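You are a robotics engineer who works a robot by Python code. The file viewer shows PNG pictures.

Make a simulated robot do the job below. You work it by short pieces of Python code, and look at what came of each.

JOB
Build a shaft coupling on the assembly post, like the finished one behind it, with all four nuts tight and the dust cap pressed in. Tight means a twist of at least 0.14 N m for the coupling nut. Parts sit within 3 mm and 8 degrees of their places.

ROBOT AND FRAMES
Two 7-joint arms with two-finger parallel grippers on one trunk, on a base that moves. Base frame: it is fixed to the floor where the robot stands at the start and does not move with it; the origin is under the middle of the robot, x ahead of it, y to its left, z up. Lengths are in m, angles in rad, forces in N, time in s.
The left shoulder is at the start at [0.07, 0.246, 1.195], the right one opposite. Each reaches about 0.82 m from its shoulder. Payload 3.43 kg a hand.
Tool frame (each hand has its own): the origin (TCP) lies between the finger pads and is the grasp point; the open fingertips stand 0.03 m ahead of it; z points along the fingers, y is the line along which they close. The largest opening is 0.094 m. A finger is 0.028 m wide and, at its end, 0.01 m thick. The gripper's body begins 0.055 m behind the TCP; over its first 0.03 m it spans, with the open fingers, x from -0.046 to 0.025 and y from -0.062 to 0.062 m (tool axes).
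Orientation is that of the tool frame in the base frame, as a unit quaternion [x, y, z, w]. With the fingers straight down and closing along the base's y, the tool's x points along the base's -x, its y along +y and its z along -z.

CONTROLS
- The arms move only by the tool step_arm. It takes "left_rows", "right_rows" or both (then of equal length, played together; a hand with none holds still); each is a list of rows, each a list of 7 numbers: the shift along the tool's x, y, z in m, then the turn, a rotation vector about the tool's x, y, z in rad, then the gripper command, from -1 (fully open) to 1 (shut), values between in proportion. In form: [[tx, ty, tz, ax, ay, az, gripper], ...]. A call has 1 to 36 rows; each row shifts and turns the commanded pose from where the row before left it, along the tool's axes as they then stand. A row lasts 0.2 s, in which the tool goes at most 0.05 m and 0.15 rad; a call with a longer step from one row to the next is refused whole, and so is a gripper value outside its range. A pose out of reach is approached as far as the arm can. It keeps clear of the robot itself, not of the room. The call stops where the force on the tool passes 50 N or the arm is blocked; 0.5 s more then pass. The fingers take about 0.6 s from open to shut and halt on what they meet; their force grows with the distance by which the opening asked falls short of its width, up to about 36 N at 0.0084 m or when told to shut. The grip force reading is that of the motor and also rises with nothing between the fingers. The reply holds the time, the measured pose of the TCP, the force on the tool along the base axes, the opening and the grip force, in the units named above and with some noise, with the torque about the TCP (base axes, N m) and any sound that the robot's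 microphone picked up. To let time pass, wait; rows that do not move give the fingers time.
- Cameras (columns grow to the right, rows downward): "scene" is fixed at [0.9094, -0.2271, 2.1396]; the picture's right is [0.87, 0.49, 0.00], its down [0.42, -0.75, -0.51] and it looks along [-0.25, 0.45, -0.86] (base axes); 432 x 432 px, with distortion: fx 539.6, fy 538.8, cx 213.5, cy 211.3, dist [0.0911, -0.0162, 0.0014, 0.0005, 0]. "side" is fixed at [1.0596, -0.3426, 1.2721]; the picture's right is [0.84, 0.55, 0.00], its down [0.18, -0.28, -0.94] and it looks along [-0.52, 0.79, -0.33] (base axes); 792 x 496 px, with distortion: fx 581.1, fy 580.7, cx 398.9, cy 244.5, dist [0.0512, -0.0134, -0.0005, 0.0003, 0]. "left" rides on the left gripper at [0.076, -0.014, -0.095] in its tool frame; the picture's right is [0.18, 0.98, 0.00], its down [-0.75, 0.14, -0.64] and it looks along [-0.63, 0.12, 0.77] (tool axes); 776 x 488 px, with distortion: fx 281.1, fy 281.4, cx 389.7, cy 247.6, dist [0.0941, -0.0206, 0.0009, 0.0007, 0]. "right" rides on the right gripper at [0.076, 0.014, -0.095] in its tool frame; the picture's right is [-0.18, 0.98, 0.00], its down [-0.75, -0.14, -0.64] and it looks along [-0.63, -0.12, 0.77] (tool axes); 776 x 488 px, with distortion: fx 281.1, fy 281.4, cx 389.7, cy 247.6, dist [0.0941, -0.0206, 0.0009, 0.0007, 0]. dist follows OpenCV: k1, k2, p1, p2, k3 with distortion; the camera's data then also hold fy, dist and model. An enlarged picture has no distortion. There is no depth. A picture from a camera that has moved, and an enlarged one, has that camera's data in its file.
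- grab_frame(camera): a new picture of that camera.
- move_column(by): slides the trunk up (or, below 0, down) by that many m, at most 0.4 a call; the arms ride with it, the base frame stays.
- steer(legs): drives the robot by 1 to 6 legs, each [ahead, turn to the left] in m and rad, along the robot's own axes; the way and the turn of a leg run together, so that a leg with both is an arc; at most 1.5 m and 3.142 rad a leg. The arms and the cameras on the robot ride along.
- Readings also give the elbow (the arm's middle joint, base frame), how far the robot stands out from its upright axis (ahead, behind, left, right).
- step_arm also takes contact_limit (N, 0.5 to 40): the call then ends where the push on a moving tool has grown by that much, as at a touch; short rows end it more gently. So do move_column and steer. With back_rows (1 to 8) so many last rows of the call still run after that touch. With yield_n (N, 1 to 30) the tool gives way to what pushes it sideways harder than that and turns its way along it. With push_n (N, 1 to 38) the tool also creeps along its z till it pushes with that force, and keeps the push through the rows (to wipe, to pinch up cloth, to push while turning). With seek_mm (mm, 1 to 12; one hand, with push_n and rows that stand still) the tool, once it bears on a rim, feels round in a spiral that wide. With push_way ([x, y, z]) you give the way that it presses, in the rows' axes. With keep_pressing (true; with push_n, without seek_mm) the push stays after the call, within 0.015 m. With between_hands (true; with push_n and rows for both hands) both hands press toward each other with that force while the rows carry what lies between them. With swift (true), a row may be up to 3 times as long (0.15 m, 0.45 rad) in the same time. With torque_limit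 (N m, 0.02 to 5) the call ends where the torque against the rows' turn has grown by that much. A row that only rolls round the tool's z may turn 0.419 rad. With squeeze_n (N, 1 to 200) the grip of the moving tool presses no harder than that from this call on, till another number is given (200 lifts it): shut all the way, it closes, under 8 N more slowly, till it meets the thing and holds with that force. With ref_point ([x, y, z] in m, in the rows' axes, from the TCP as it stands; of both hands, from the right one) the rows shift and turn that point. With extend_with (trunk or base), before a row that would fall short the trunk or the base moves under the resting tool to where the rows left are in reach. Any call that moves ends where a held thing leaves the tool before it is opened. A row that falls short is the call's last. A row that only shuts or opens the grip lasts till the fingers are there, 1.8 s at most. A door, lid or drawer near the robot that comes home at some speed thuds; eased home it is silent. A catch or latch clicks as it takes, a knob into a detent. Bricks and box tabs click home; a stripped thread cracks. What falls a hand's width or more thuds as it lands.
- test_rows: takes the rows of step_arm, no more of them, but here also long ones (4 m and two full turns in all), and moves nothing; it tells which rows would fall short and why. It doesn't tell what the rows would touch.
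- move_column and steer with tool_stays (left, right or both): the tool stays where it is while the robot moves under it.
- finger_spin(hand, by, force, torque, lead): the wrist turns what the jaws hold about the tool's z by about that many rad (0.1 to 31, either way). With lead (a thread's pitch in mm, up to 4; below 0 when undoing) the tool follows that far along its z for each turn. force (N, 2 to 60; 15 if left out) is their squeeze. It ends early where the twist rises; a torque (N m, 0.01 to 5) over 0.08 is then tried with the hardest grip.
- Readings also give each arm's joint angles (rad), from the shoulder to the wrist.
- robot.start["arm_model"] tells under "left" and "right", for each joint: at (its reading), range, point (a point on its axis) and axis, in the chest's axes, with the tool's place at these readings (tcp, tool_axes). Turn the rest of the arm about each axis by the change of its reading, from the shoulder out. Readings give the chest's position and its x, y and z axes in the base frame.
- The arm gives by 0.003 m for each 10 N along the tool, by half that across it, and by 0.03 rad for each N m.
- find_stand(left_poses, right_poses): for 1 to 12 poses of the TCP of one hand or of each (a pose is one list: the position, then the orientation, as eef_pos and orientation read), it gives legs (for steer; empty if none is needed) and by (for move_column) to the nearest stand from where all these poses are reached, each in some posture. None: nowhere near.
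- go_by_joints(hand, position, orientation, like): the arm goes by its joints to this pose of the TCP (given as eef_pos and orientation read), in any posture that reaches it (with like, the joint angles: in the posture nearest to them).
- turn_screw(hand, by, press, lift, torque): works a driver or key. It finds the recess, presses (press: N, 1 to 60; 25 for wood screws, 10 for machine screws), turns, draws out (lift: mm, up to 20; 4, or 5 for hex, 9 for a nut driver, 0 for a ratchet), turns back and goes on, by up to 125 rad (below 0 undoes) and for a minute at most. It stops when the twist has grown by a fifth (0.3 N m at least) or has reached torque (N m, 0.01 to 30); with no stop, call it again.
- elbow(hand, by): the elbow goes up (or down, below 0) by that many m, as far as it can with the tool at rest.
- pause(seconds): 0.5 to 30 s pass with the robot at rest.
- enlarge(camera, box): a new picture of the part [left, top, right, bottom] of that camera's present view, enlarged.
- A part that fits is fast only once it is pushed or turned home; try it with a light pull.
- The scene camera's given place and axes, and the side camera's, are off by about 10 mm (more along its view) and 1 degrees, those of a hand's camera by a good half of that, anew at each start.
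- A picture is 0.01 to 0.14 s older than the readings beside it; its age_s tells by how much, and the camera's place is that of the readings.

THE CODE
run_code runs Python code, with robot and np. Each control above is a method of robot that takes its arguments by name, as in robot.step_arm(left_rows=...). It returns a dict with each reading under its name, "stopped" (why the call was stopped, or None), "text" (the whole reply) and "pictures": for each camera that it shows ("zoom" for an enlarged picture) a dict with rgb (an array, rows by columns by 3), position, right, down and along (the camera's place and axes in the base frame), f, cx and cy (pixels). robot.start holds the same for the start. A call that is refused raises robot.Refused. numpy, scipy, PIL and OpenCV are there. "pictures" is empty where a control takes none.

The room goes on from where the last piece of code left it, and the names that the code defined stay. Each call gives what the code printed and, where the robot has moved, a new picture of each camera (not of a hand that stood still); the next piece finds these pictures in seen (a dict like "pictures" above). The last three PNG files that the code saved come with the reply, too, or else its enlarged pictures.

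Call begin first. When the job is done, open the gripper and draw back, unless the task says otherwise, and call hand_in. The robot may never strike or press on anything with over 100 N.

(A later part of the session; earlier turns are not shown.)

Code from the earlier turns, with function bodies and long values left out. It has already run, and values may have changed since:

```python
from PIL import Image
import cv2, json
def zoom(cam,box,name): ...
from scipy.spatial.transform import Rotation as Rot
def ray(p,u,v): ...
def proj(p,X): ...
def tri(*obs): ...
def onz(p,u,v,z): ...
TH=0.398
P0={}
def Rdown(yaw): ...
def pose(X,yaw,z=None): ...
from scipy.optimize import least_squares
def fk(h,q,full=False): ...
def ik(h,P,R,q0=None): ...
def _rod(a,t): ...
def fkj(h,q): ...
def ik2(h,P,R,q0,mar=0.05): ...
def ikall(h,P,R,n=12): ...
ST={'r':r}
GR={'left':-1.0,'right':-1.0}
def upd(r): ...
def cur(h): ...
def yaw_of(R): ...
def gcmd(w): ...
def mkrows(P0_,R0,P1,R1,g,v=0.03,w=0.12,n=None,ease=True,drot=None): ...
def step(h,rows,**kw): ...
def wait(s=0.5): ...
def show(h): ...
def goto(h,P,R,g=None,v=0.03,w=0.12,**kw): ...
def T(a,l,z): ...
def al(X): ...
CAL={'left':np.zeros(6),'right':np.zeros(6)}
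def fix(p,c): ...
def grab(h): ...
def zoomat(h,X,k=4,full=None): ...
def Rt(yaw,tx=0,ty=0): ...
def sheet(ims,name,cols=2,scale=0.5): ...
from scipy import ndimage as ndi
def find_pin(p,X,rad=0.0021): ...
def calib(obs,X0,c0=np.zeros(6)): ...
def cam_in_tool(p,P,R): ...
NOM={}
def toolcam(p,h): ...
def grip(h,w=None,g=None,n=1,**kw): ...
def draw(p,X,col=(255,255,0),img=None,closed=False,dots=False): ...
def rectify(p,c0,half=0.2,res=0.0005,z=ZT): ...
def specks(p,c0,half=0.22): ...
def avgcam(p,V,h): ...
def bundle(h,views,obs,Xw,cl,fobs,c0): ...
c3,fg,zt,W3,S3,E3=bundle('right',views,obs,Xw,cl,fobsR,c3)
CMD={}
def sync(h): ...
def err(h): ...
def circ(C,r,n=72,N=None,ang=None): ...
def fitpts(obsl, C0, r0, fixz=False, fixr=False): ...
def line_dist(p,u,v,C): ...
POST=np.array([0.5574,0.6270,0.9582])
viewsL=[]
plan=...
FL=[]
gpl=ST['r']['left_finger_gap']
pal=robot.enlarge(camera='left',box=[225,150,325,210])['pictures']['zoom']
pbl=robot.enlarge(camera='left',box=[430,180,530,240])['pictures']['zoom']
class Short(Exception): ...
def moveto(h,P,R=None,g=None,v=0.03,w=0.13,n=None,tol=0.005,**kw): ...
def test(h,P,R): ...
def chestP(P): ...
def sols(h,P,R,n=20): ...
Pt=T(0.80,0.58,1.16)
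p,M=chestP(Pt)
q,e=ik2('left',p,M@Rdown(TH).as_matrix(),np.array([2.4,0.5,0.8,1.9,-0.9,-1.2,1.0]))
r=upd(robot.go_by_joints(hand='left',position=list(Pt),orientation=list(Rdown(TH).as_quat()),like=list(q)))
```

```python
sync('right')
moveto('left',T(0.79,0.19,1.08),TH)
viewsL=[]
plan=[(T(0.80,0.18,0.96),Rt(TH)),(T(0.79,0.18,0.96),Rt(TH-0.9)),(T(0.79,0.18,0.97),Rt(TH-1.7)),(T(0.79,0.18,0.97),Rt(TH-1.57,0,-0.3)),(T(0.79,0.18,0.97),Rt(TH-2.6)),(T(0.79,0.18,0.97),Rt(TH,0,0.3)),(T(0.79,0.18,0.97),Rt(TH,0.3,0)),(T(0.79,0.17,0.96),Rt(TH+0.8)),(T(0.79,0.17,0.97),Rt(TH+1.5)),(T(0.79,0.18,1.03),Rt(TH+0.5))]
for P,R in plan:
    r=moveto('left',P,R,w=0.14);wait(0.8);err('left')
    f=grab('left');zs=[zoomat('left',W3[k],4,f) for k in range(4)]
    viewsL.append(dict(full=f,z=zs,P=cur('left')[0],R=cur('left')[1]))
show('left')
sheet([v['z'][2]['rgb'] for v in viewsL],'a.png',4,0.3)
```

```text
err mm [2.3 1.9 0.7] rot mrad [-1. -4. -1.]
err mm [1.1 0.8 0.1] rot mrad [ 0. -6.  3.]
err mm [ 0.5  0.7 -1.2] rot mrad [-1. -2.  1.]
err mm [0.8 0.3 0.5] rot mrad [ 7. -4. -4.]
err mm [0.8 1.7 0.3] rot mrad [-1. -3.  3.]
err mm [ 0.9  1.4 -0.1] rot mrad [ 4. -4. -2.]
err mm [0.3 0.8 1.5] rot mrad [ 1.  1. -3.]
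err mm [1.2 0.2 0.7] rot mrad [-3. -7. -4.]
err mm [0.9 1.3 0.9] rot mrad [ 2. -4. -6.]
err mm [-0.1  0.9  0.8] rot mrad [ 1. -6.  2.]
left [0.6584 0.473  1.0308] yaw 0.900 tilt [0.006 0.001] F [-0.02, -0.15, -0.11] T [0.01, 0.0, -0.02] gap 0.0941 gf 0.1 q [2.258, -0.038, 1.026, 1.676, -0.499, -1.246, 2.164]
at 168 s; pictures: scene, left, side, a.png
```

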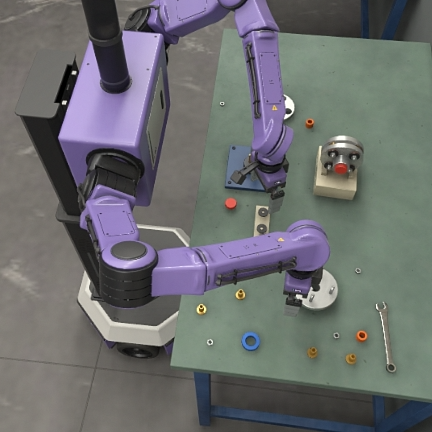

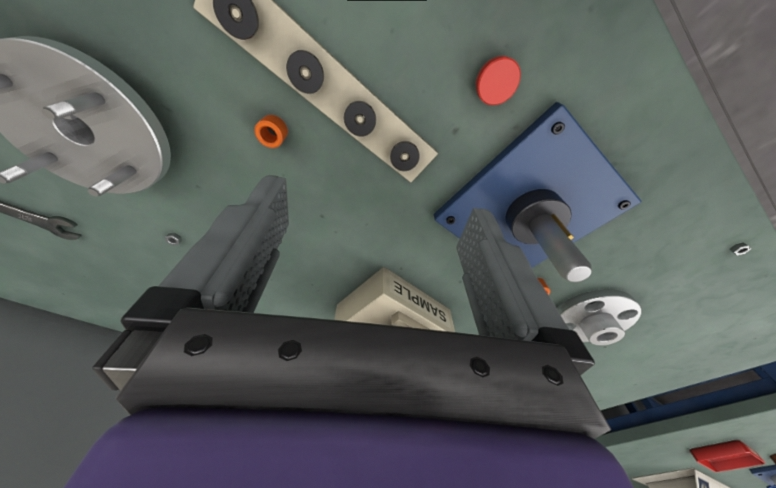

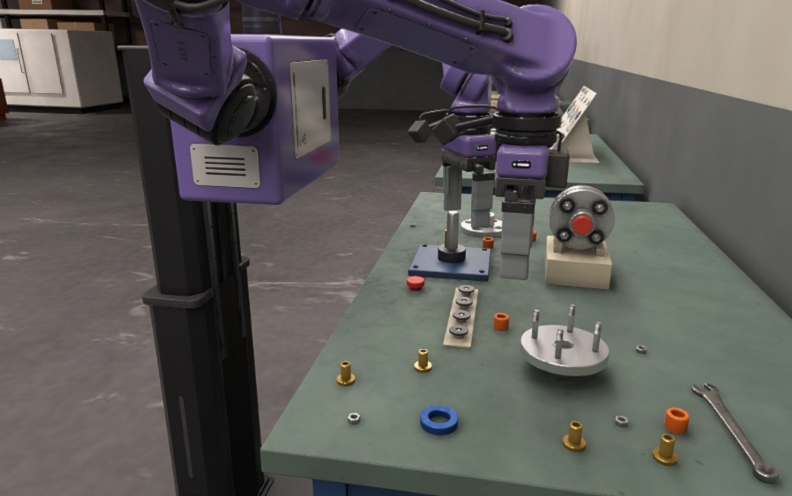

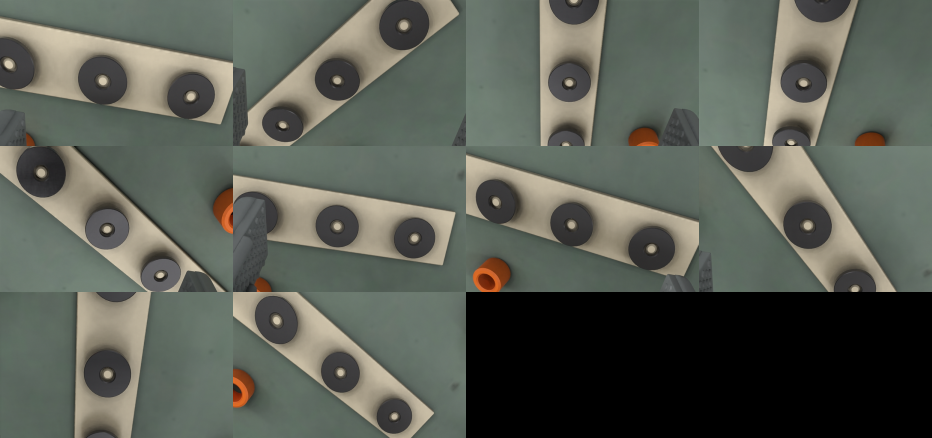

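```python
qs=[cam_in_tool(v['full'],v['P'],v['R']) for v in viewsL]
NOM['left']={k:np.mean([q[k] for q in qs],0) for k in ['position','right','down','along']};print(NOM['left'])
obsL=[]
for i,v in enumerate(viewsL):
    for j in range(4):
        o=find_pin(v['z'][j],W3[j])
        if o:obsL.append((v['z'][j],j,o[0],o[1],i,o[2]))
cL,XwL,resL,sdL=calib([(avgcam(o[0],viewsL[o[4]],'left'),)+o[1:] for o in obsL],W3);print(len(obsL),cL,np.abs(resL).max())
CAL['left']=cL
clL=[]
for i,V in enumerate(viewsL):
    for Xp_,uv in specks(fix(avgcam(V['full'],V,'left'),'left'),(0.8,0.18)):
        for C in clL:
            if np.linalg.norm(C['X']-Xp_)<0.005: C['o'].append((i,uv));break
        else: clL.append(dict(X=Xp_,o=[(i,uv)]))
clL=[C for C in clL if len(C['o'])>=3];print(len(clL))
fobsL=[(FL[0][1],FL[0][0],-1,202,210),(FL[0][1],FL[0][0],1,504,258),(FL[1][1],FL[1][0],-1,126,147),(FL[1][1],FL[1][0],1,594,220),(pal,gpl,-1,408,213),(pbl,gpl,1,391,718-487)]
cL3,fgL,ztL,WL3,SL3,EL3=bundle('left',viewsL,obsL,XwL,clL,fobsL,cL)
print(cL3*1000,fgL*1000,ztL,WL3-W3)
CAL['left']=cL3
NS={'left':1,'right':1}
def sync(h):
    CMD[h]=cur(h);NS[h]=1
def fuse(h):
    NS[h]+=1;k=max(1/NS[h],0.2);P,R=cur(h);Pc,Rc=CMD[h]
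    CMD[h]=(Pc+k*(P-Pc),Rot.from_rotvec(k*(R*Rc.inv()).as_rotvec())*Rc)
def look(h,X=None,k=3,s=0.6):
    wait(s);fuse(h);f=grab(h);V=dict(full=f,P=cur(h)[0],R=cur(h)[1],Pc=CMD[h][0])
    def mk(p):
        M=np.array([p['right'],p['down'],p['along']]).T;N=np.array([NOM[h][k] for k in ['right','down','along']]).T
        off=M@N.T@NOM[h]['position'];q=dict(p);q['tcp']=(V['P']+V['Pc']+p['position']-off)/3;q['position']=q['tcp']+off
        q['Rtool']=Rot.from_matrix(M@N.T);return fix(q,h)
    if X is None:return mk(f)
    if np.ndim(X)==2:return [mk(zoomat(h,x,k,f)) for x in X]
    return mk(zoomat(h,X,k,f))
def save(p,n):Image.fromarray(p['rgb'] if isinstance(p,dict) else p).save(n+'.png')
HU=P0['hubU']
moveto('left',T(0.79,0.35,1.06),TH);fuse('left')
ZU=[]
for P,y in [(T(0.80,0.60,0.97),TH+0.6),(T(0.80,0.60,0.96),TH-0.5),(T(0.80,0.59,0.97),TH-1.7)]:
    moveto('left',P,y);ZU.append(look('left',HU-[0,0,0.015],2.2));err('left')
for p,n in zip(ZU,'abc'):save(p,n)
```

```text
{'position': array([ 0.0765, -0.0147, -0.0947]), 'right': array([ 0.1846,  0.9828, -0.0001]), 'down': array([-0.7533,  0.1415, -0.6422]), 'along': array([-0.6312,  0.1187,  0.7665])}
33 [ 0.0068 -0.0053 -0.0099 -0.0045 -0.0042  0.0123] 1.1048964892858923
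9
rms 0.5295881571334976 E rms 0.6499476778373208 finger [ 0.1  0.2  0.1 -0.2 -0.3 -0.6  0.2  0.1  0.4  0.5  0.  -0. ] sd [0.2641 0.8448 1.5611 1.1306 1.4231 1.133  0.8372 0.1097 1.6006 1.6528]
[ 4.5739 -3.7697 -6.0333  2.8934  6.944  11.0253] [14.3871  4.0793 30.6246] 0.8481834678460705 [[-0.0003 -0.0004 -0.001 ]
 [-0.0003 -0.0007 -0.001 ]
 [-0.0003 -0.0008 -0.0008]
 [-0.0003 -0.001  -0.0008]]
err mm [0.3 0.7 1.3] rot mrad [ 1. -2.  1.]
err mm [0.9 1.1 1.3] rot mrad [5. 1. 1.]
err mm [0.1 1.  1. ] rot mrad [-1. -1.  2.]
at 180 s; pictures: scene, left, side, a.png, b.png, c.png
```

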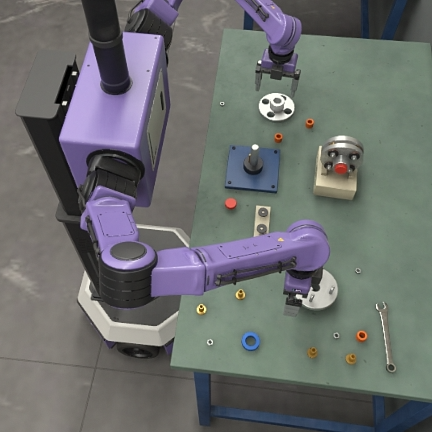

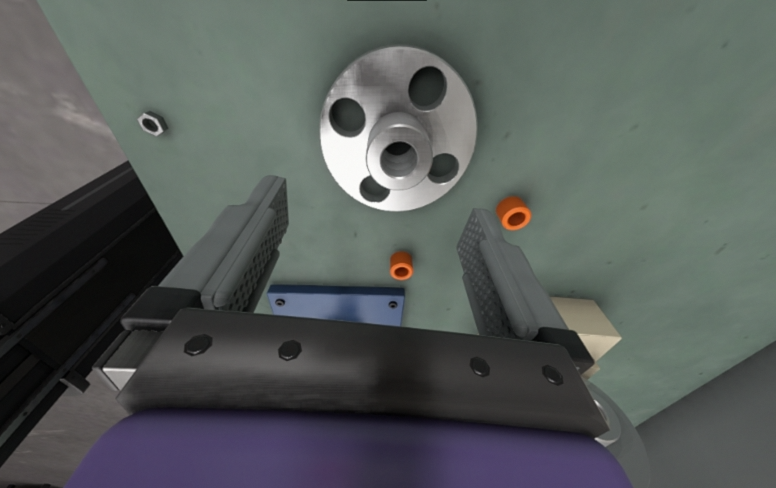

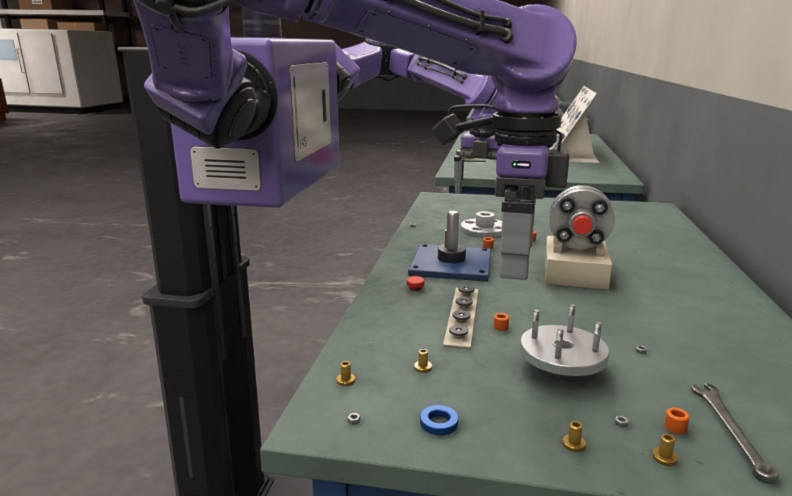

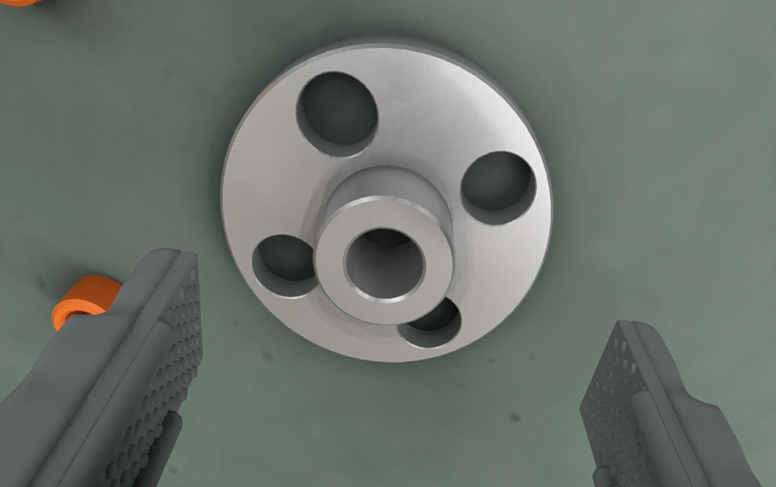

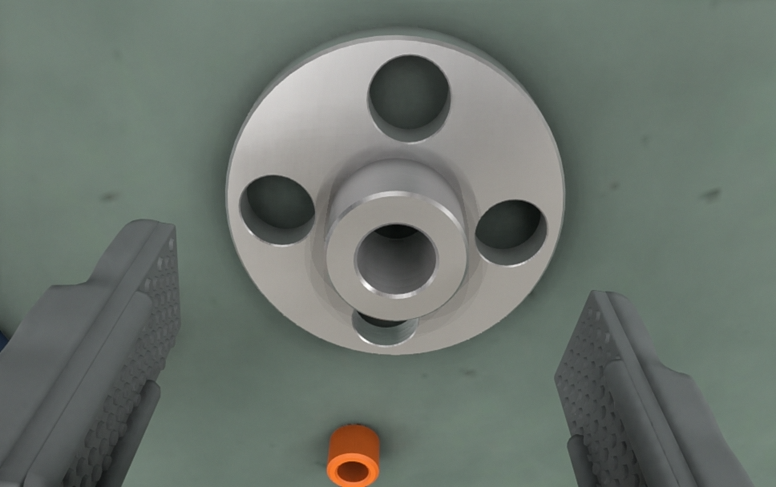

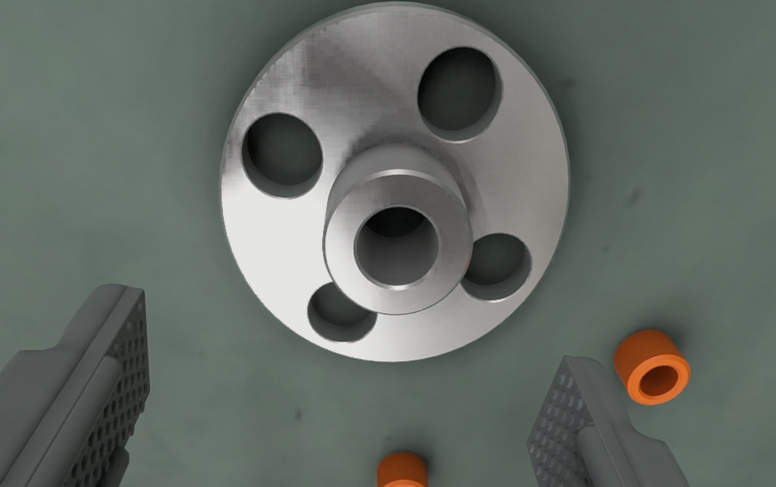

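```python
def prep(p,sig=1.0):
    if '_lab' not in p: p['_lab']=cv2.GaussianBlur(cv2.cvtColor(p['rgb'].astype(np.float32)/255,cv2.COLOR_RGB2Lab),(0,0),sig)
    return p['_lab']
def rays(p,uv):
    uv=np.atleast_2d(uv).astype(float)
    if 'dist' in p:
        K=np.array([[p['f'],0,p['cx']],[0,p['fy'],p['cy']],[0,0,1.]]);xy=cv2.undistortPointsIter(uv[:,None],K,np.array(p['dist'],float),None,None,(3,50,1e-10))[:,0]
    else: xy=(uv-[p['cx'],p['cy']])/p['f']
    d=xy[:,:1]*p['right']+xy[:,1:]*p['down']+p['along'];return d/np.linalg.norm(d,axis=1)[:,None]
def cedges(p,C,r,srch,ang=None,pol=0,ch=None,thr=0.8,N=None):
    # edge points near a circle; pol: +1 if channel grows outward
    lab=prep(p);H,W=lab.shape[:2]
    if ang is None:ang=np.linspace(0,2*np.pi,90,endpoint=False)
    a=proj(p,circ(C,r,ang=ang,N=N));b=proj(p,circ(C,r,ang=ang+1e-3,N=N));o=proj(p,circ(C,r+1e-4,ang=ang,N=N))
    t=b-a;t/=np.linalg.norm(t,axis=1)[:,None];n=np.c_[t[:,1],-t[:,0]];n*=np.sign(((o-a)*n).sum(1))[:,None]
    sp=max(2.0,srch*p['f']/((np.array(C)-p['position'])@p['along']));s=np.arange(-sp-1,sp+1.01,0.25)
    Q=a[:,None]+s[None,:,None]*n[:,None]
    pr=cv2.remap(lab,Q[...,0].astype(np.float32),Q[...,1].astype(np.float32),cv2.INTER_CUBIC,borderMode=cv2.BORDER_REPLICATE)
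    g=ndi.gaussian_filter1d(pr,2,axis=1,order=1,mode='nearest')*4
    if ch is None: m=np.linalg.norm(g,axis=2) if pol==0 else g[...,0]*pol
    else: m=g@np.array(ch,float);m=np.abs(m) if pol==0 else m*pol
    k=(m*np.exp(-0.5*(s/(sp*1.0))**2)).argmax(1);out=[]
    for i,j in enumerate(k):
        while 0<j<len(s)-1 and max(m[i,j-1],m[i,j+1])>m[i,j]: j+=1 if m[i,j+1]>m[i,j-1] else -1
        if 3<j<len(s)-4 and m[i,j]>thr and 2<Q[i,j,0]<W-3 and 2<Q[i,j,1]<H-3: out.append(Q[i,j])
    return np.array(out).reshape(-1,2)
def far(p,C,half=1.3,n=40,near=False):
    d=np.array(C)-p['position'];a=np.arctan2(d[1],d[0])+(np.pi if near else 0);return a+np.linspace(-half,half,n)
def fitmodel(pics,model,x0,srch=(0.002,0.001,0.0005),prior=None,verbose=True):
    # model(x,p,i)-> list of dict(C,r,ang,pol,ch,N)
    x=np.array(x0,float)
    for sr in srch:
        E=[]
        for i,p in enumerate(pics):
            for j,m in enumerate(model(x,p,i)):
                uv=cedges(p,m['C'],m['r'],sr,m.get('ang'),m.get('pol',0),m.get('ch'),m.get('thr',0.8),m.get('N'))
                if len(uv):E.append((i,j,uv,rays(p,uv)))
        def f(x):
            M=[model(x,p,i) for i,p in enumerate(pics)];out=[]
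            for i,j,uv,d in E:
                m=M[i][j];o=pics[i]['position'];N=np.array(m.get('N') if m.get('N') is not None else [0,0,1.]);N=N/np.linalg.norm(N)
                X=o+d*(((m['C']-o)@N)/(d@N))[:,None];out.append((np.linalg.norm(X-m['C'],axis=1)-m['r'])*1000)
            if prior is not None: out.append(np.atleast_1d(prior(x)))
            return np.concatenate(out)
        s=least_squares(f,x,loss='cauchy',f_scale=max(0.08,sr*250),x_scale=0.001);x=s.x
    ne=sum(len(e[2]) for e in E)
    info=dict(n=ne,med=float(np.median(np.abs(s.fun))),inl=float((np.abs(s.fun)<0.2).mean()))
    if verbose:print('fit',info)
    ims=[]
    for i,p in enumerate(pics):
        img=p['rgb'].copy()
        for m in model(x,p,i): draw(p,circ(m['C'],m['r'],ang=m.get('ang'),N=m.get('N')),img=img,closed=m.get('ang') is None,col=(0,255,255))
        for ii,j,uv,d in E:
            if ii==i:
                for u,v in uv:cv2.circle(img,(int(u*16),int(v*16)),14,(255,0,255),-1,cv2.LINE_AA,4)
        ims.append(img)
    info['ims']=ims
    return x,info
Xb,e=tri((ZU[0],384,264),(ZU[1],396,261),(ZU[2],397,247));print(Xb,e)
for uv in [(409,98),(277,210),(511,233)]:
    d=onz(ZU[1],*uv,0.8625)-Xb;print(np.hypot(*d[:2]),np.arctan2(d[1],d[0]))
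def hubU_model(x,p,i):
    c=np.array([x[0],x[1],0.]);o=np.r_[x[9+2*i:11+2*i],0] if len(x)>9 else 0
    c=c+o;zf,zb,ph,Rs,rh,Ro,rb=x[2:9];ms=[]
    for k in range(4):ms.append(dict(C=c+[Rs*np.cos(ph+k*np.pi/2),Rs*np.sin(ph+k*np.pi/2),zf],r=rh,pol=1))
    ms.append(dict(C=c+[0,0,zf-0.0008],r=Ro,ang=far(p,c,1.2),pol=-1))
    ms.append(dict(C=c+[0,0,zb-0.0008],r=rb,ang=far(p,c,1.4)))
    return ms
d=onz(ZU[1],409,98,0.8625)-Xb
xU,inf=fitmodel(ZU,hubU_model,[Xb[0],Xb[1],0.8625,Xb[2],np.arctan2(d[1],d[0]),0.0393,0.0128,0.0565,0.021]+[0]*6,prior=lambda x:x[9:]*500)
print(xU);save(inf['ims'][1],'a')
```

```text
[0.5161 0.8685 0.8867] [0.0003 0.0004 0.0001]
0.04039766526911988 3.1057150270941465
0.0388535462835414 -1.6328442580328972
0.039559389999483247 1.5626139329671158
fit {'n': 1208, 'med': 0.08639429215555501, 'inl': 0.7594728171334432}
[ 0.5128  0.8683  0.8747  0.9003  3.1107  0.0366  0.0115  0.0525  0.0199 -0.0001 -0.0053 -0.0035 -0.      0.0007  0.0044]
at 180 s; pictures: a.png
```

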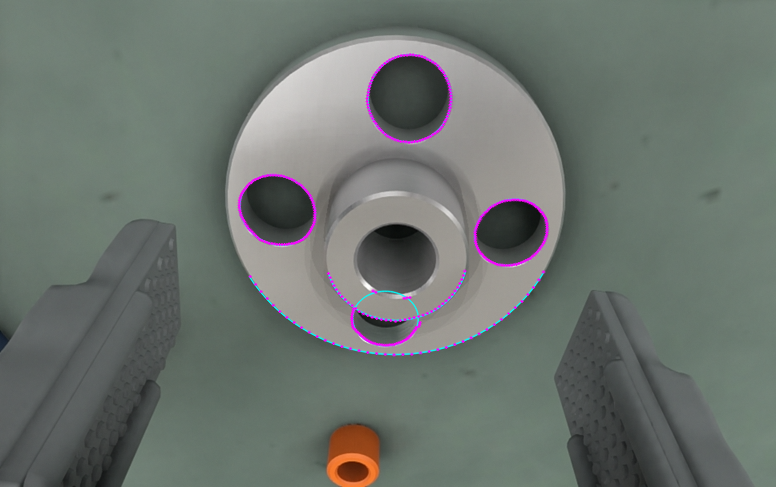

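```python
def hubU_model(x,p,i):
    c=np.array([x[0],x[1],0.]);c=c+(x[8+3*i:11+3*i] if len(x)>8 else 0)
    zf,zb,ph,rh,Ro,rb=x[2:8];Rs=0.0393;ms=[]
    for k in range(4):ms.append(dict(C=c+[Rs*np.cos(ph+k*np.pi/2),Rs*np.sin(ph+k*np.pi/2),zf],r=rh,pol=1))
    ms.append(dict(C=c+[0,0,zf-0.0005],r=Ro,ang=far(p,c,1.2),pol=-1))
    ms.append(dict(C=c+[0,0,zb-0.0005],r=rb,ang=far(p,c,1.9)))
    return ms
xU,inf=fitmodel(ZU,hubU_model,[Xb[0],Xb[1],0.8625,Xb[2],3.11,0.0124,0.0565,0.021]+[0]*9,prior=lambda x:x[8:]*300)
print(xU);save(inf['ims'][2],'a')
```

```text
fit {'n': 1205, 'med': 0.08967233944640313, 'inl': 0.7677100494233937}
[ 0.5161  0.8685  0.8607  0.8884  3.1108  0.0123  0.0561  0.0212 -0.0001 -0.     -0.0001 -0.0001  0.0004  0.0004  0.0003 -0.0003 -0.0001]
at 180 s; pictures: a.png
```

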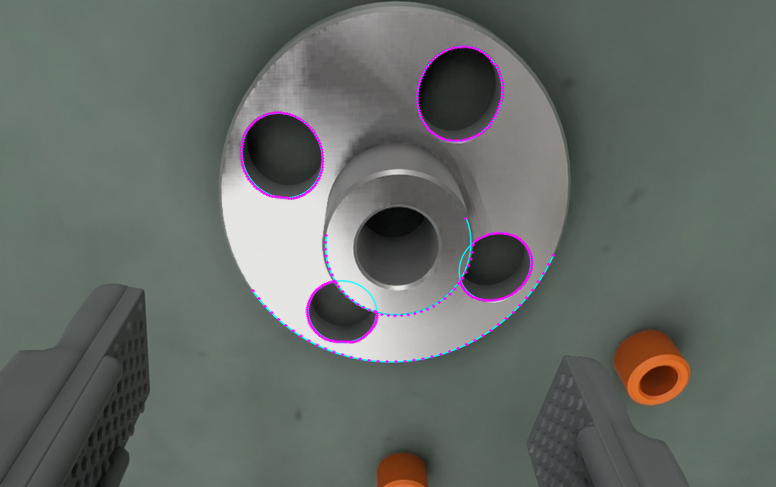

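```python
OBS=(T(0.755,0.55,0.965),Rt(TH-1.57,0,-0.6))
moveto('left',*OBS);pL=look('left',POST-[0,0,0.02],3);show('left');save(pL,'a')
HL=np.array([0.8666,0.3579,0.8875]);PHL=0.116
moveto('right',np.r_[HL[:2],1.0],PHL);fuse('right')
moveto('right',np.r_[HL[:2],0.968],PHL)
pz=look('right',HL+[0,0,0.015],2.5);err('right');show('right')
def studs(c,ph,Rs=0.0393):return np.array([np.array(c)+[Rs*np.cos(ph+k*np.pi/2),Rs*np.sin(ph+k*np.pi/2),0] for k in range(4)])
def hubL_model(x,p,i):
    c=np.array(x[:3]);ms=[dict(C=s+[0,0,0.041],r=0.0029) for s in studs(c,x[3])]
    ms.append(dict(C=c-[0,0,0.0005],r=0.0563,ang=far(p,c,1.3)))
    return ms
x,inf=fitmodel([pz],hubL_model,[*HL,PHL],srch=(0.001,0.0005,0.0003));print(x,x[:3]-pz['tcp']);save(inf['ims'][0],'b')
```

```text
left [0.4832 0.8009 0.965 ] yaw -1.172 tilt [ 0.221 -0.518] F [0.31, -0.2, -0.15] T [0.0, 0.01, 0.0] gap 0.0941 gf 0.0 q [2.334, 1.756, 0.628, 2.189, -0.815, -1.457, -0.764]
err mm [0.6 0.  0.5] rot mrad [1. 1. 1.]
right [0.8675 0.3579 0.9688] yaw 0.118 tilt [-0.002  0.002] F [-0.24, 0.15, -0.08] T [0.04, 0.01, -0.02] gap 0.0939 gf 0.1 q [2.15, 0.66, 0.639, 1.592, 1.728, 1.258, -2.625]
fit {'n': 394, 'med': 0.06448884284779581, 'inl': 0.9644670050761421}
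[0.867  0.3576 0.8875 0.116 ] [-0.0002 -0.0004 -0.0812]
at 186 s; pictures: scene, right, left, side, a.png, b.png
```

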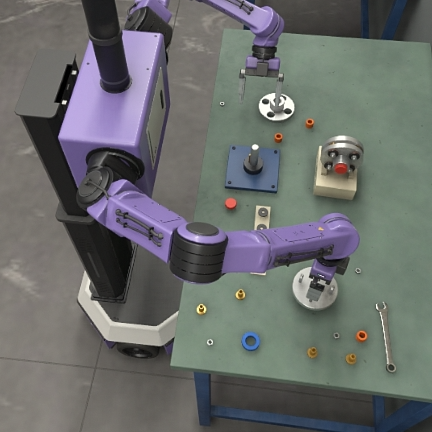

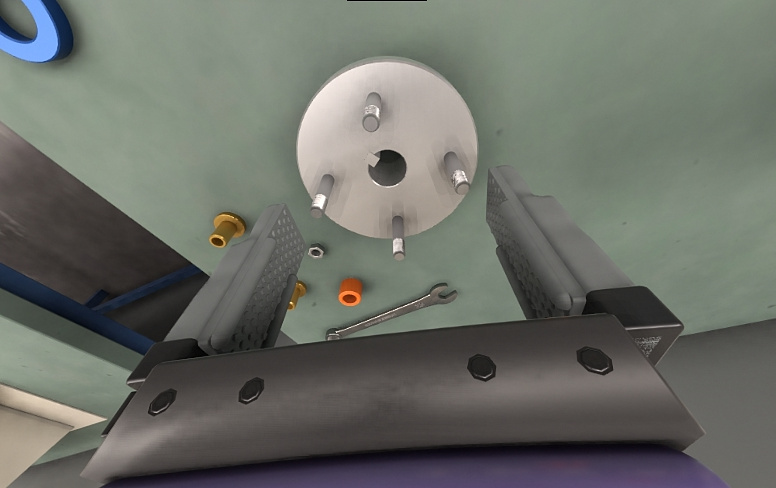

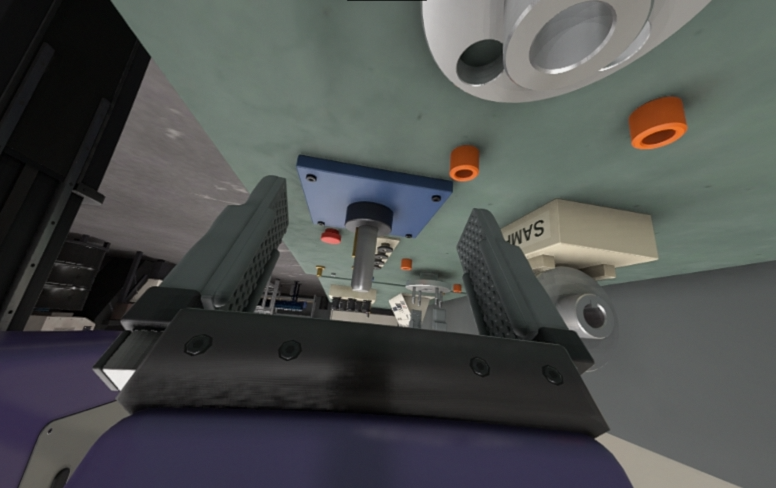

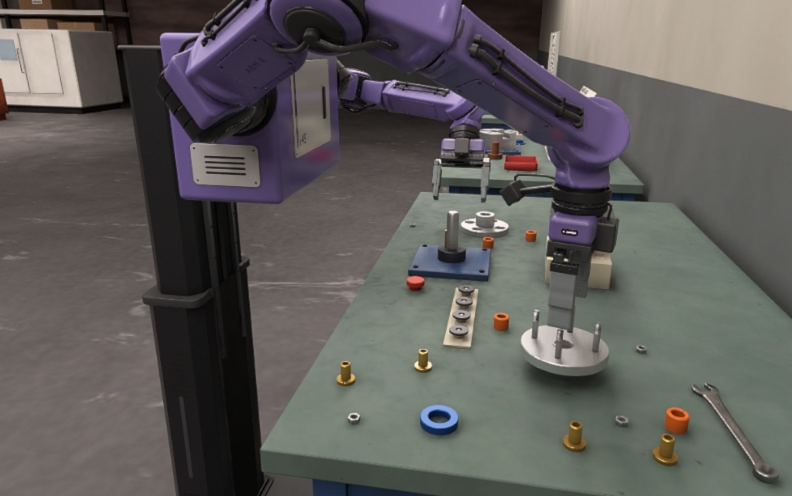

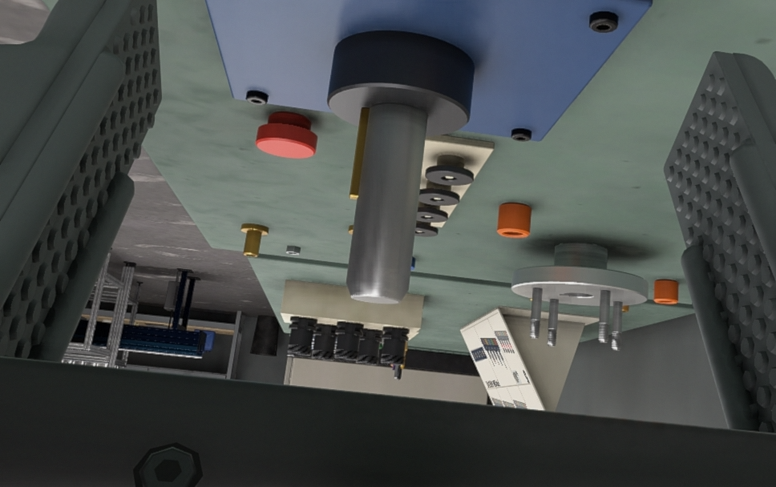

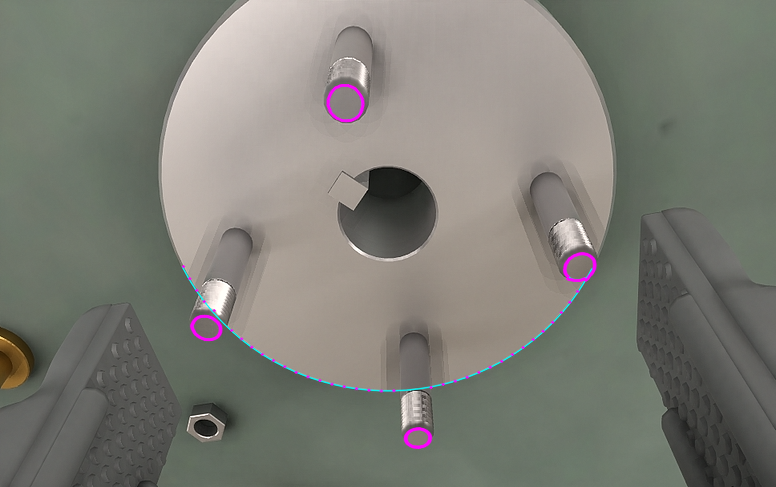

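```python
Pc=CMD['right'][0]+np.r_[(x[:3]-pz['tcp'])[:2],0];Pc[2]=0.9225
r=moveto('right',Pc,contact_limit=6);show('right')
r=grip('right',g=1,squeeze_n=200);wait(0.5);show('right')
r=moveto('right',Pc+[0,0,0.02],v=0.005);wait(1);show('right');err('right')
pz=look('right',HL+[0,0,0.035],2.2)
x,inf=fitmodel([pz],hubL_model,[*(HL+[0,0,0.019]),PHL],srch=(0.0015,0.0005,0.0003));print(x,x[:3]-pz['tcp']);save(inf['ims'][0],'b')
zoom('side',[500,260,630,385],'a.png')
```

```text
right [0.8663 0.3581 0.9231] yaw 0.118 tilt [-0.004  0.002] F [0.5, -0.6, 0.1] T [0.01, 0.0, 0.01] gap 0.0939 gf 0.0 q [2.044, 0.646, 0.644, 1.566, 1.71, 1.166, -2.578]
right [0.8663 0.3579 0.9232] yaw 0.116 tilt [-0.002  0.004] F [-0.24, -0.46, 0.3] T [-0.03, 0.01, 0.0] gap 0.0854 gf 35.9 q [2.044, 0.648, 0.644, 1.566, 1.71, 1.164, -2.578]
right [0.8668 0.3563 0.9422] yaw 0.116 tilt [-0.004  0.004] F [-0.16, 0.08, -4.99] T [-0.01, -0.02, -0.01] gap 0.0854 gf 35.9 q [2.089, 0.66, 0.646, 1.583, 1.71, 1.206, -2.595]
err mm [ 0.1 -1.2 -0.3] rot mrad [ 3.  4. -1.]
fit {'n': 379, 'med': 0.08379301371733627, 'inl': 0.9313984168865436}
[0.8667 0.3563 0.9068 0.1145] [ 0.0003 -0.0001 -0.0355]
at 193 s; pictures: scene, right, side, b.png, a.png
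```

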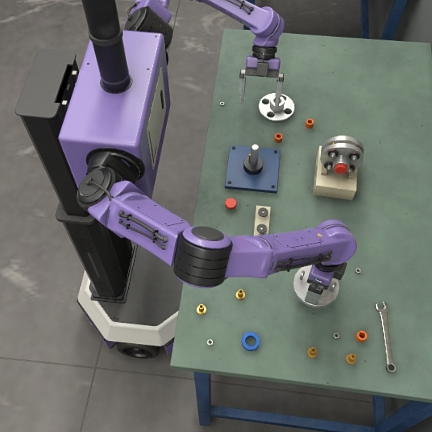

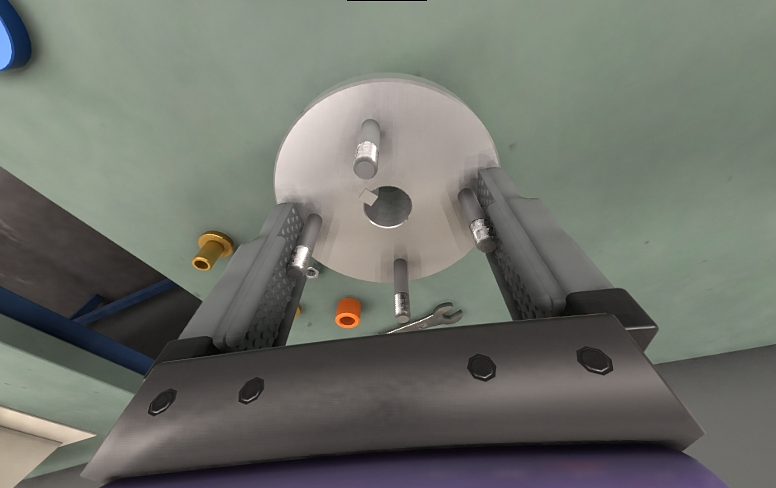

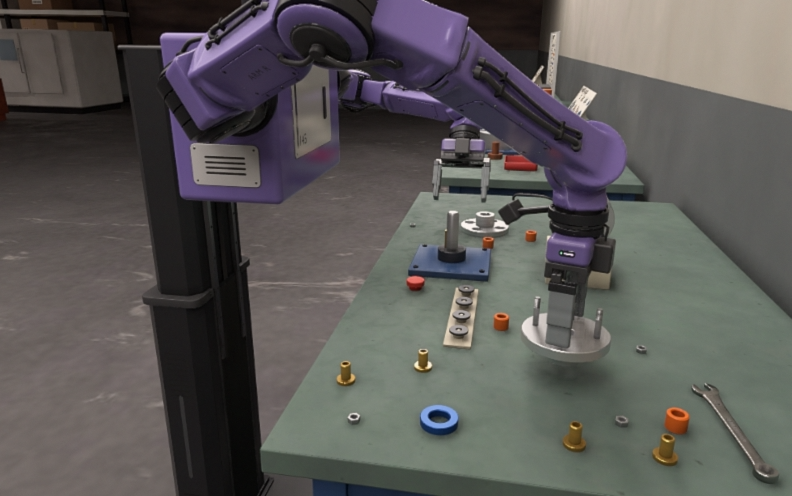

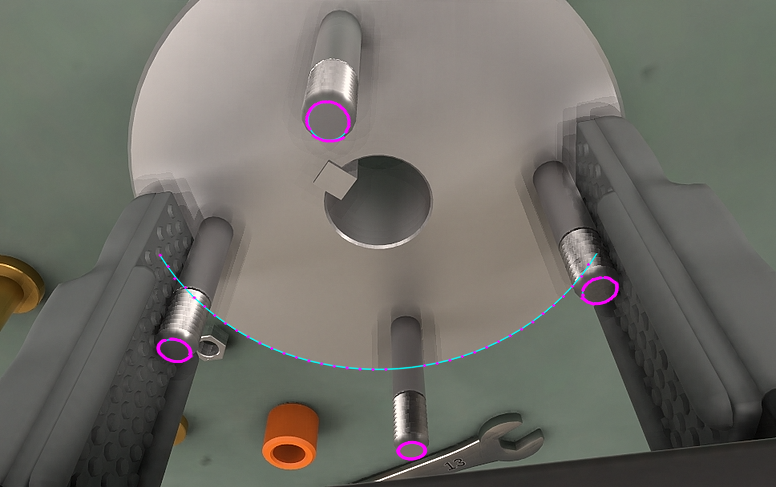

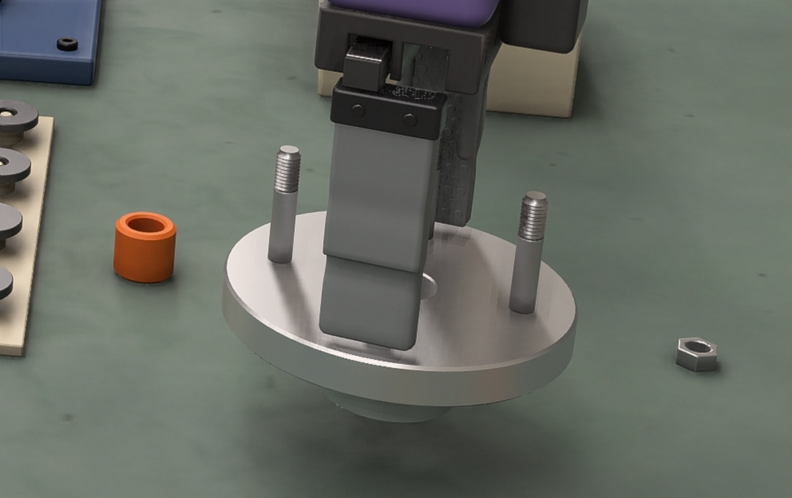

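```python
h='right'
moveto(h,np.r_[Pc[:2],1.06],v=0.02)
moveto(h,T(0.78,0.17,1.06),-0.39,v=0.02)
moveto(h,np.r_[POST[:2],1.06],-0.39,v=0.02);wait(0.5);fuse(h)
moveto(h,np.r_[POST[:2],1.040],-0.39,v=0.01)
pz=look(h,np.r_[POST[:2],1.02],2.2);err(h);show(h)
x,inf=fitmodel([pz],hubL_model,[*POST[:2],1.0045,-0.39],srch=(0.0015,0.0005,0.0003));print(x,x[:3]-pz['tcp'])
zoom('side',[400,150,510,250],'a.png')
pL=zoomat('left',POST-[0,0,0.0],4);save(np.ascontiguousarray(pL['rgb'][::-1,::-1]),'b')
```

```text
err mm [0.1 0.4 0. ] rot mrad [ 1. -3.  3.]
right [0.5575 0.6275 1.04  ] yaw -0.387 tilt [0.004 0.001] F [-0.26, 0.09, -5.23] T [0.0, -0.01, 0.03] gap 0.0854 gf 35.4 q [2.267, -0.087, 1.108, 1.688, 1.939, 1.281, -1.295]
fit {'n': 374, 'med': 0.07321837540595968, 'inl': 0.8449197860962567}
[ 0.5572  0.6275  1.0048 -0.3902] [-0.     -0.0001 -0.0352]
at 204 s; pictures: scene, right, side, a.png, b.png
```

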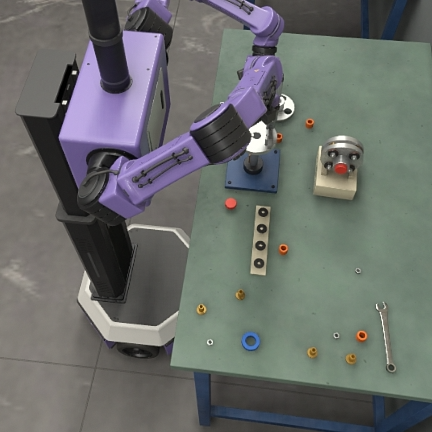

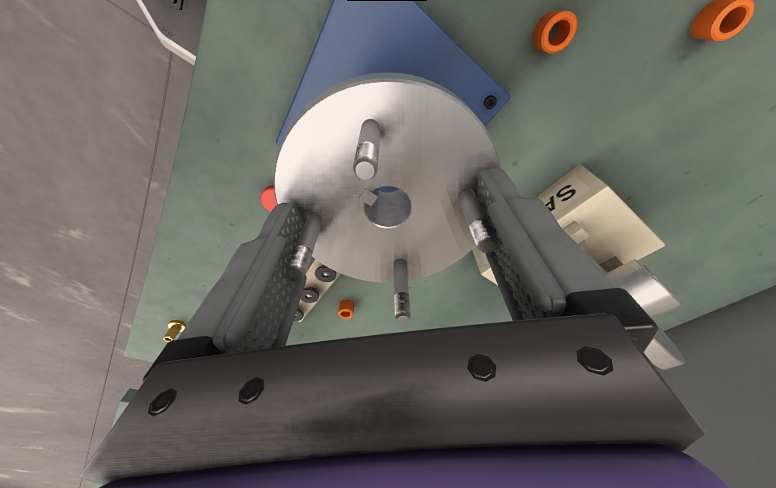

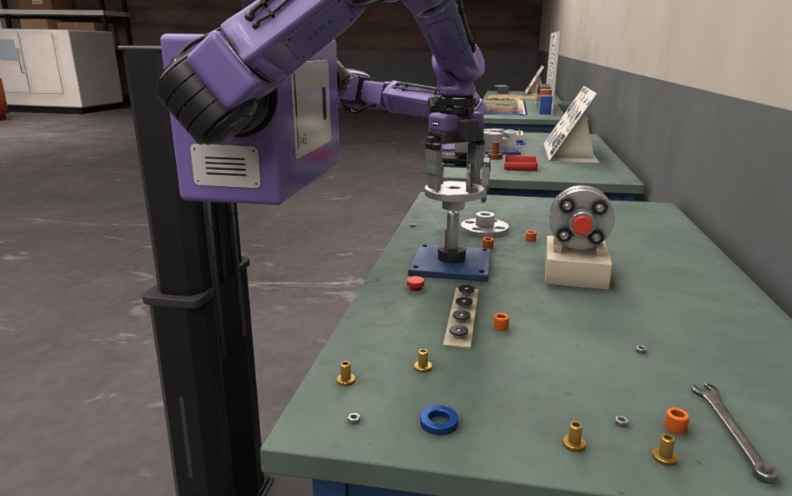

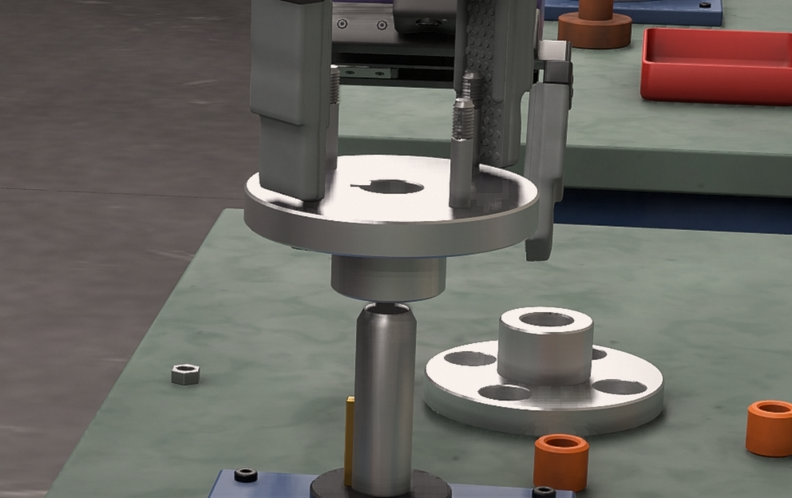

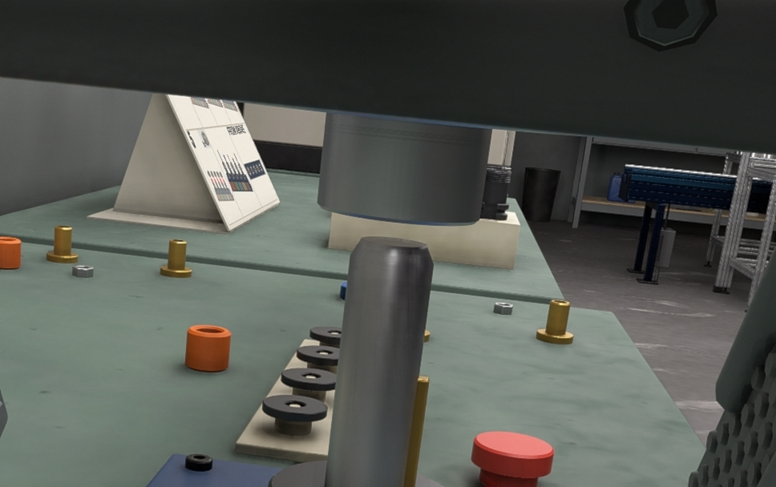

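```python
for z in [1.020,1.000,0.985,0.956]:
    r=moveto(h,np.r_[POST[:2],z],v=0.004,contact_limit=7);wait(0.5);show(h)
    if r['stopped']:break
zoom('side',[400,180,510,280],'a.png')
```

```text
right [0.5577 0.6268 1.0204] yaw -0.394 tilt [ 0.002 -0.002] F [-0.26, -1.29, -5.0] T [-0.07, 0.04, 0.0] gap 0.0854 gf 35.7 q [2.232, -0.103, 1.086, 1.689, 1.922, 1.244, -1.262]
right [0.5575 0.627  1.0015] yaw -0.394 tilt [ 0.002 -0.002] F [-0.22, -1.08, -4.98] T [-0.03, -0.02, 0.02] gap 0.0854 gf 35.5 q [2.208, -0.126, 1.054, 1.691, 1.92, 1.19, -1.232]
right [0.5573 0.6262 0.9839] yaw -0.394 tilt [ 0.002 -0.002] F [0.35, -0.93, -4.58] T [-0.03, -0.06, 0.0] gap 0.0854 gf 35.6 q [2.182, -0.14, 1.037, 1.691, 1.904, 1.161, -1.21]
STOP: stopped in row 10 (right hand): the force on the tool changed by as much as was asked; the commanded pose now lies on the row's line, as far along as the tool got
right [0.5567 0.6262 0.9602] yaw -0.394 tilt [ 0.002 -0.002] F [0.15, -1.81, -4.0] T [-0.02, 0.02, -0.03] gap 0.0854 gf 36.0 q [2.129, -0.166, 1.004, 1.677, 1.874, 1.115, -1.173]
at 214 s; pictures: scene, right, side, a.png
```

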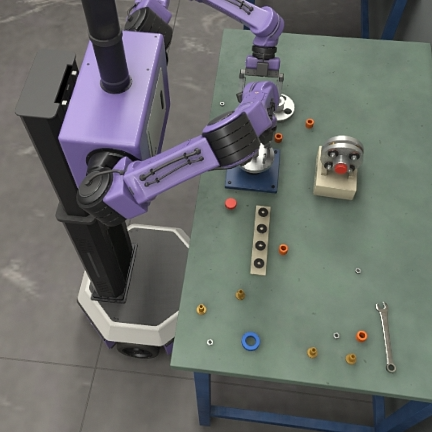

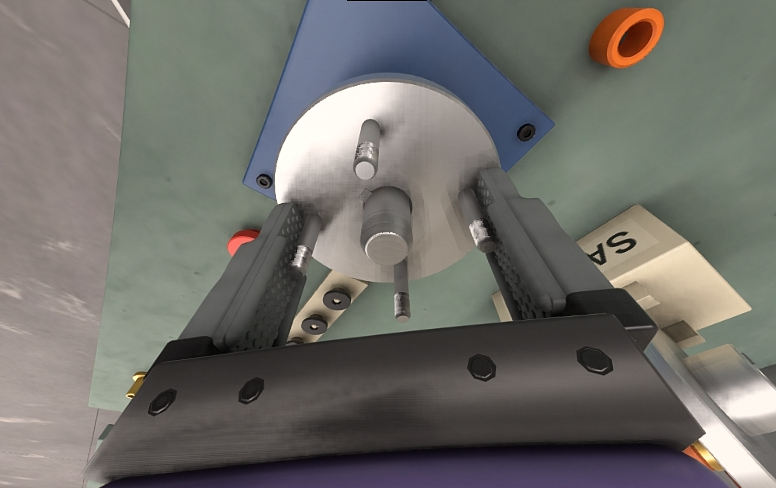

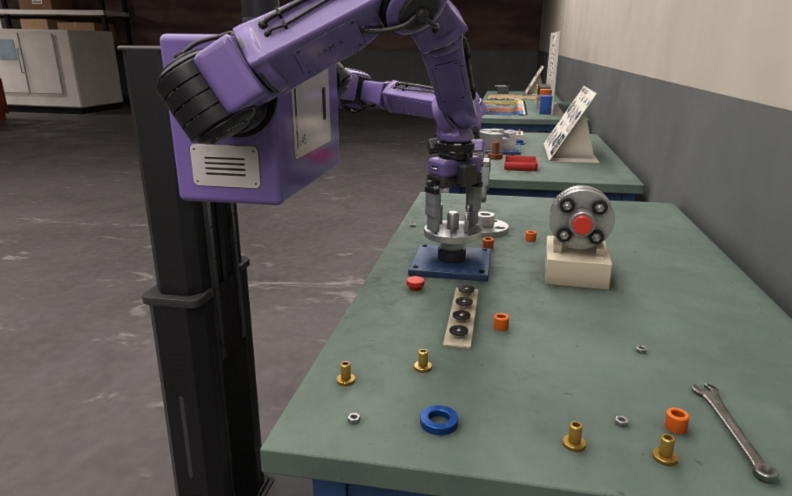

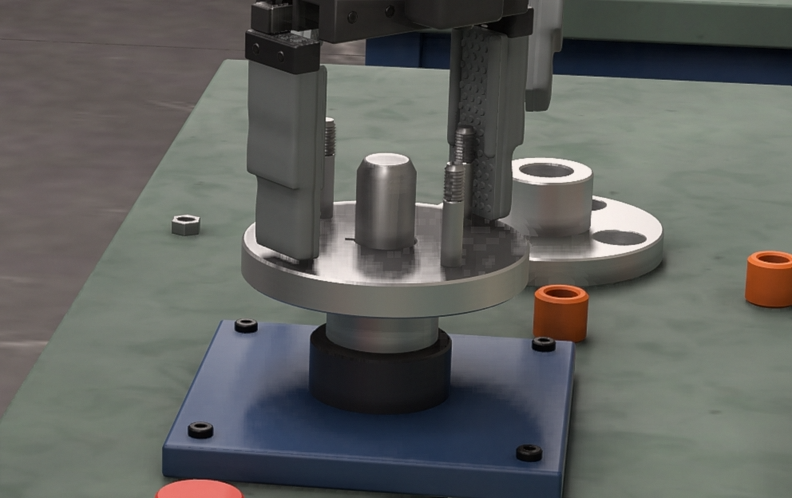

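```python
def rel(h,d,**kw): return moveto(h,CMD[h][0]+np.array(d),**kw)
r=rel(h,[0,0,-0.002],n=2);wait(0.6);show(h)
grip(h,g=-1);wait(0.5);show(h)
rel(h,[0,0,0.05],v=0.015)
ZA=[]
for y in [-0.39,0.3,-1.2]:
    moveto(h,np.r_[POST[:2],1.008],y);ZA.append(look(h,np.r_[POST[:2],0.94],2.3));err(h)
def asm_model(x,p,i):
    c=np.array(x[:3]);ms=hubL_model(x,p,i)
    return ms
for p in ZA:
    x,inf=fitmodel([p],hubL_model,[*POST[:2],0.9240,-0.39],srch=(0.0015,0.0005,0.0003));print(x)
save(inf['ims'][0],'a')
```

```text
right [0.5568 0.6261 0.9601] yaw -0.394 tilt [0. 0.] F [-0.27, -1.41, -0.42] T [-0.02, -0.02, -0.02] gap 0.0854 gf 35.9 q [2.129, -0.162, 1.004, 1.681, 1.873, 1.112, -1.171]
right [0.5568 0.6264 0.96  ] yaw -0.394 tilt [-0.    -0.002] F [-0.42, 0.13, -0.17] T [-0.02, -0.04, 0.02] gap 0.0935 gf 0.1 q [2.129, -0.162, 1.004, 1.681, 1.873, 1.115, -1.173]
err mm [ 0.1  0.7 -0.5] rot mrad [-1.  0.  3.]
err mm [ 0.1  0.3 -0.4] rot mrad [-0.  1. -1.]
err mm [ 0.5 -0.5 -0.2] rot mrad [-0.  2.  1.]
fit {'n': 386, 'med': 0.0732429338886865, 'inl': 0.9093264248704663}
[ 0.5578  0.626   0.9241 -0.3957]
fit {'n': 398, 'med': 0.06891296637847438, 'inl': 0.9271356783919598}
[ 0.5579  0.6263  0.9235 -0.3972]
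fit {'n': 371, 'med': 0.09545804127989539, 'inl': 0.8436657681940701}
[ 0.5581  0.6263  0.924  -0.3971]
at 226 s; pictures: scene, right, side, a.png
```

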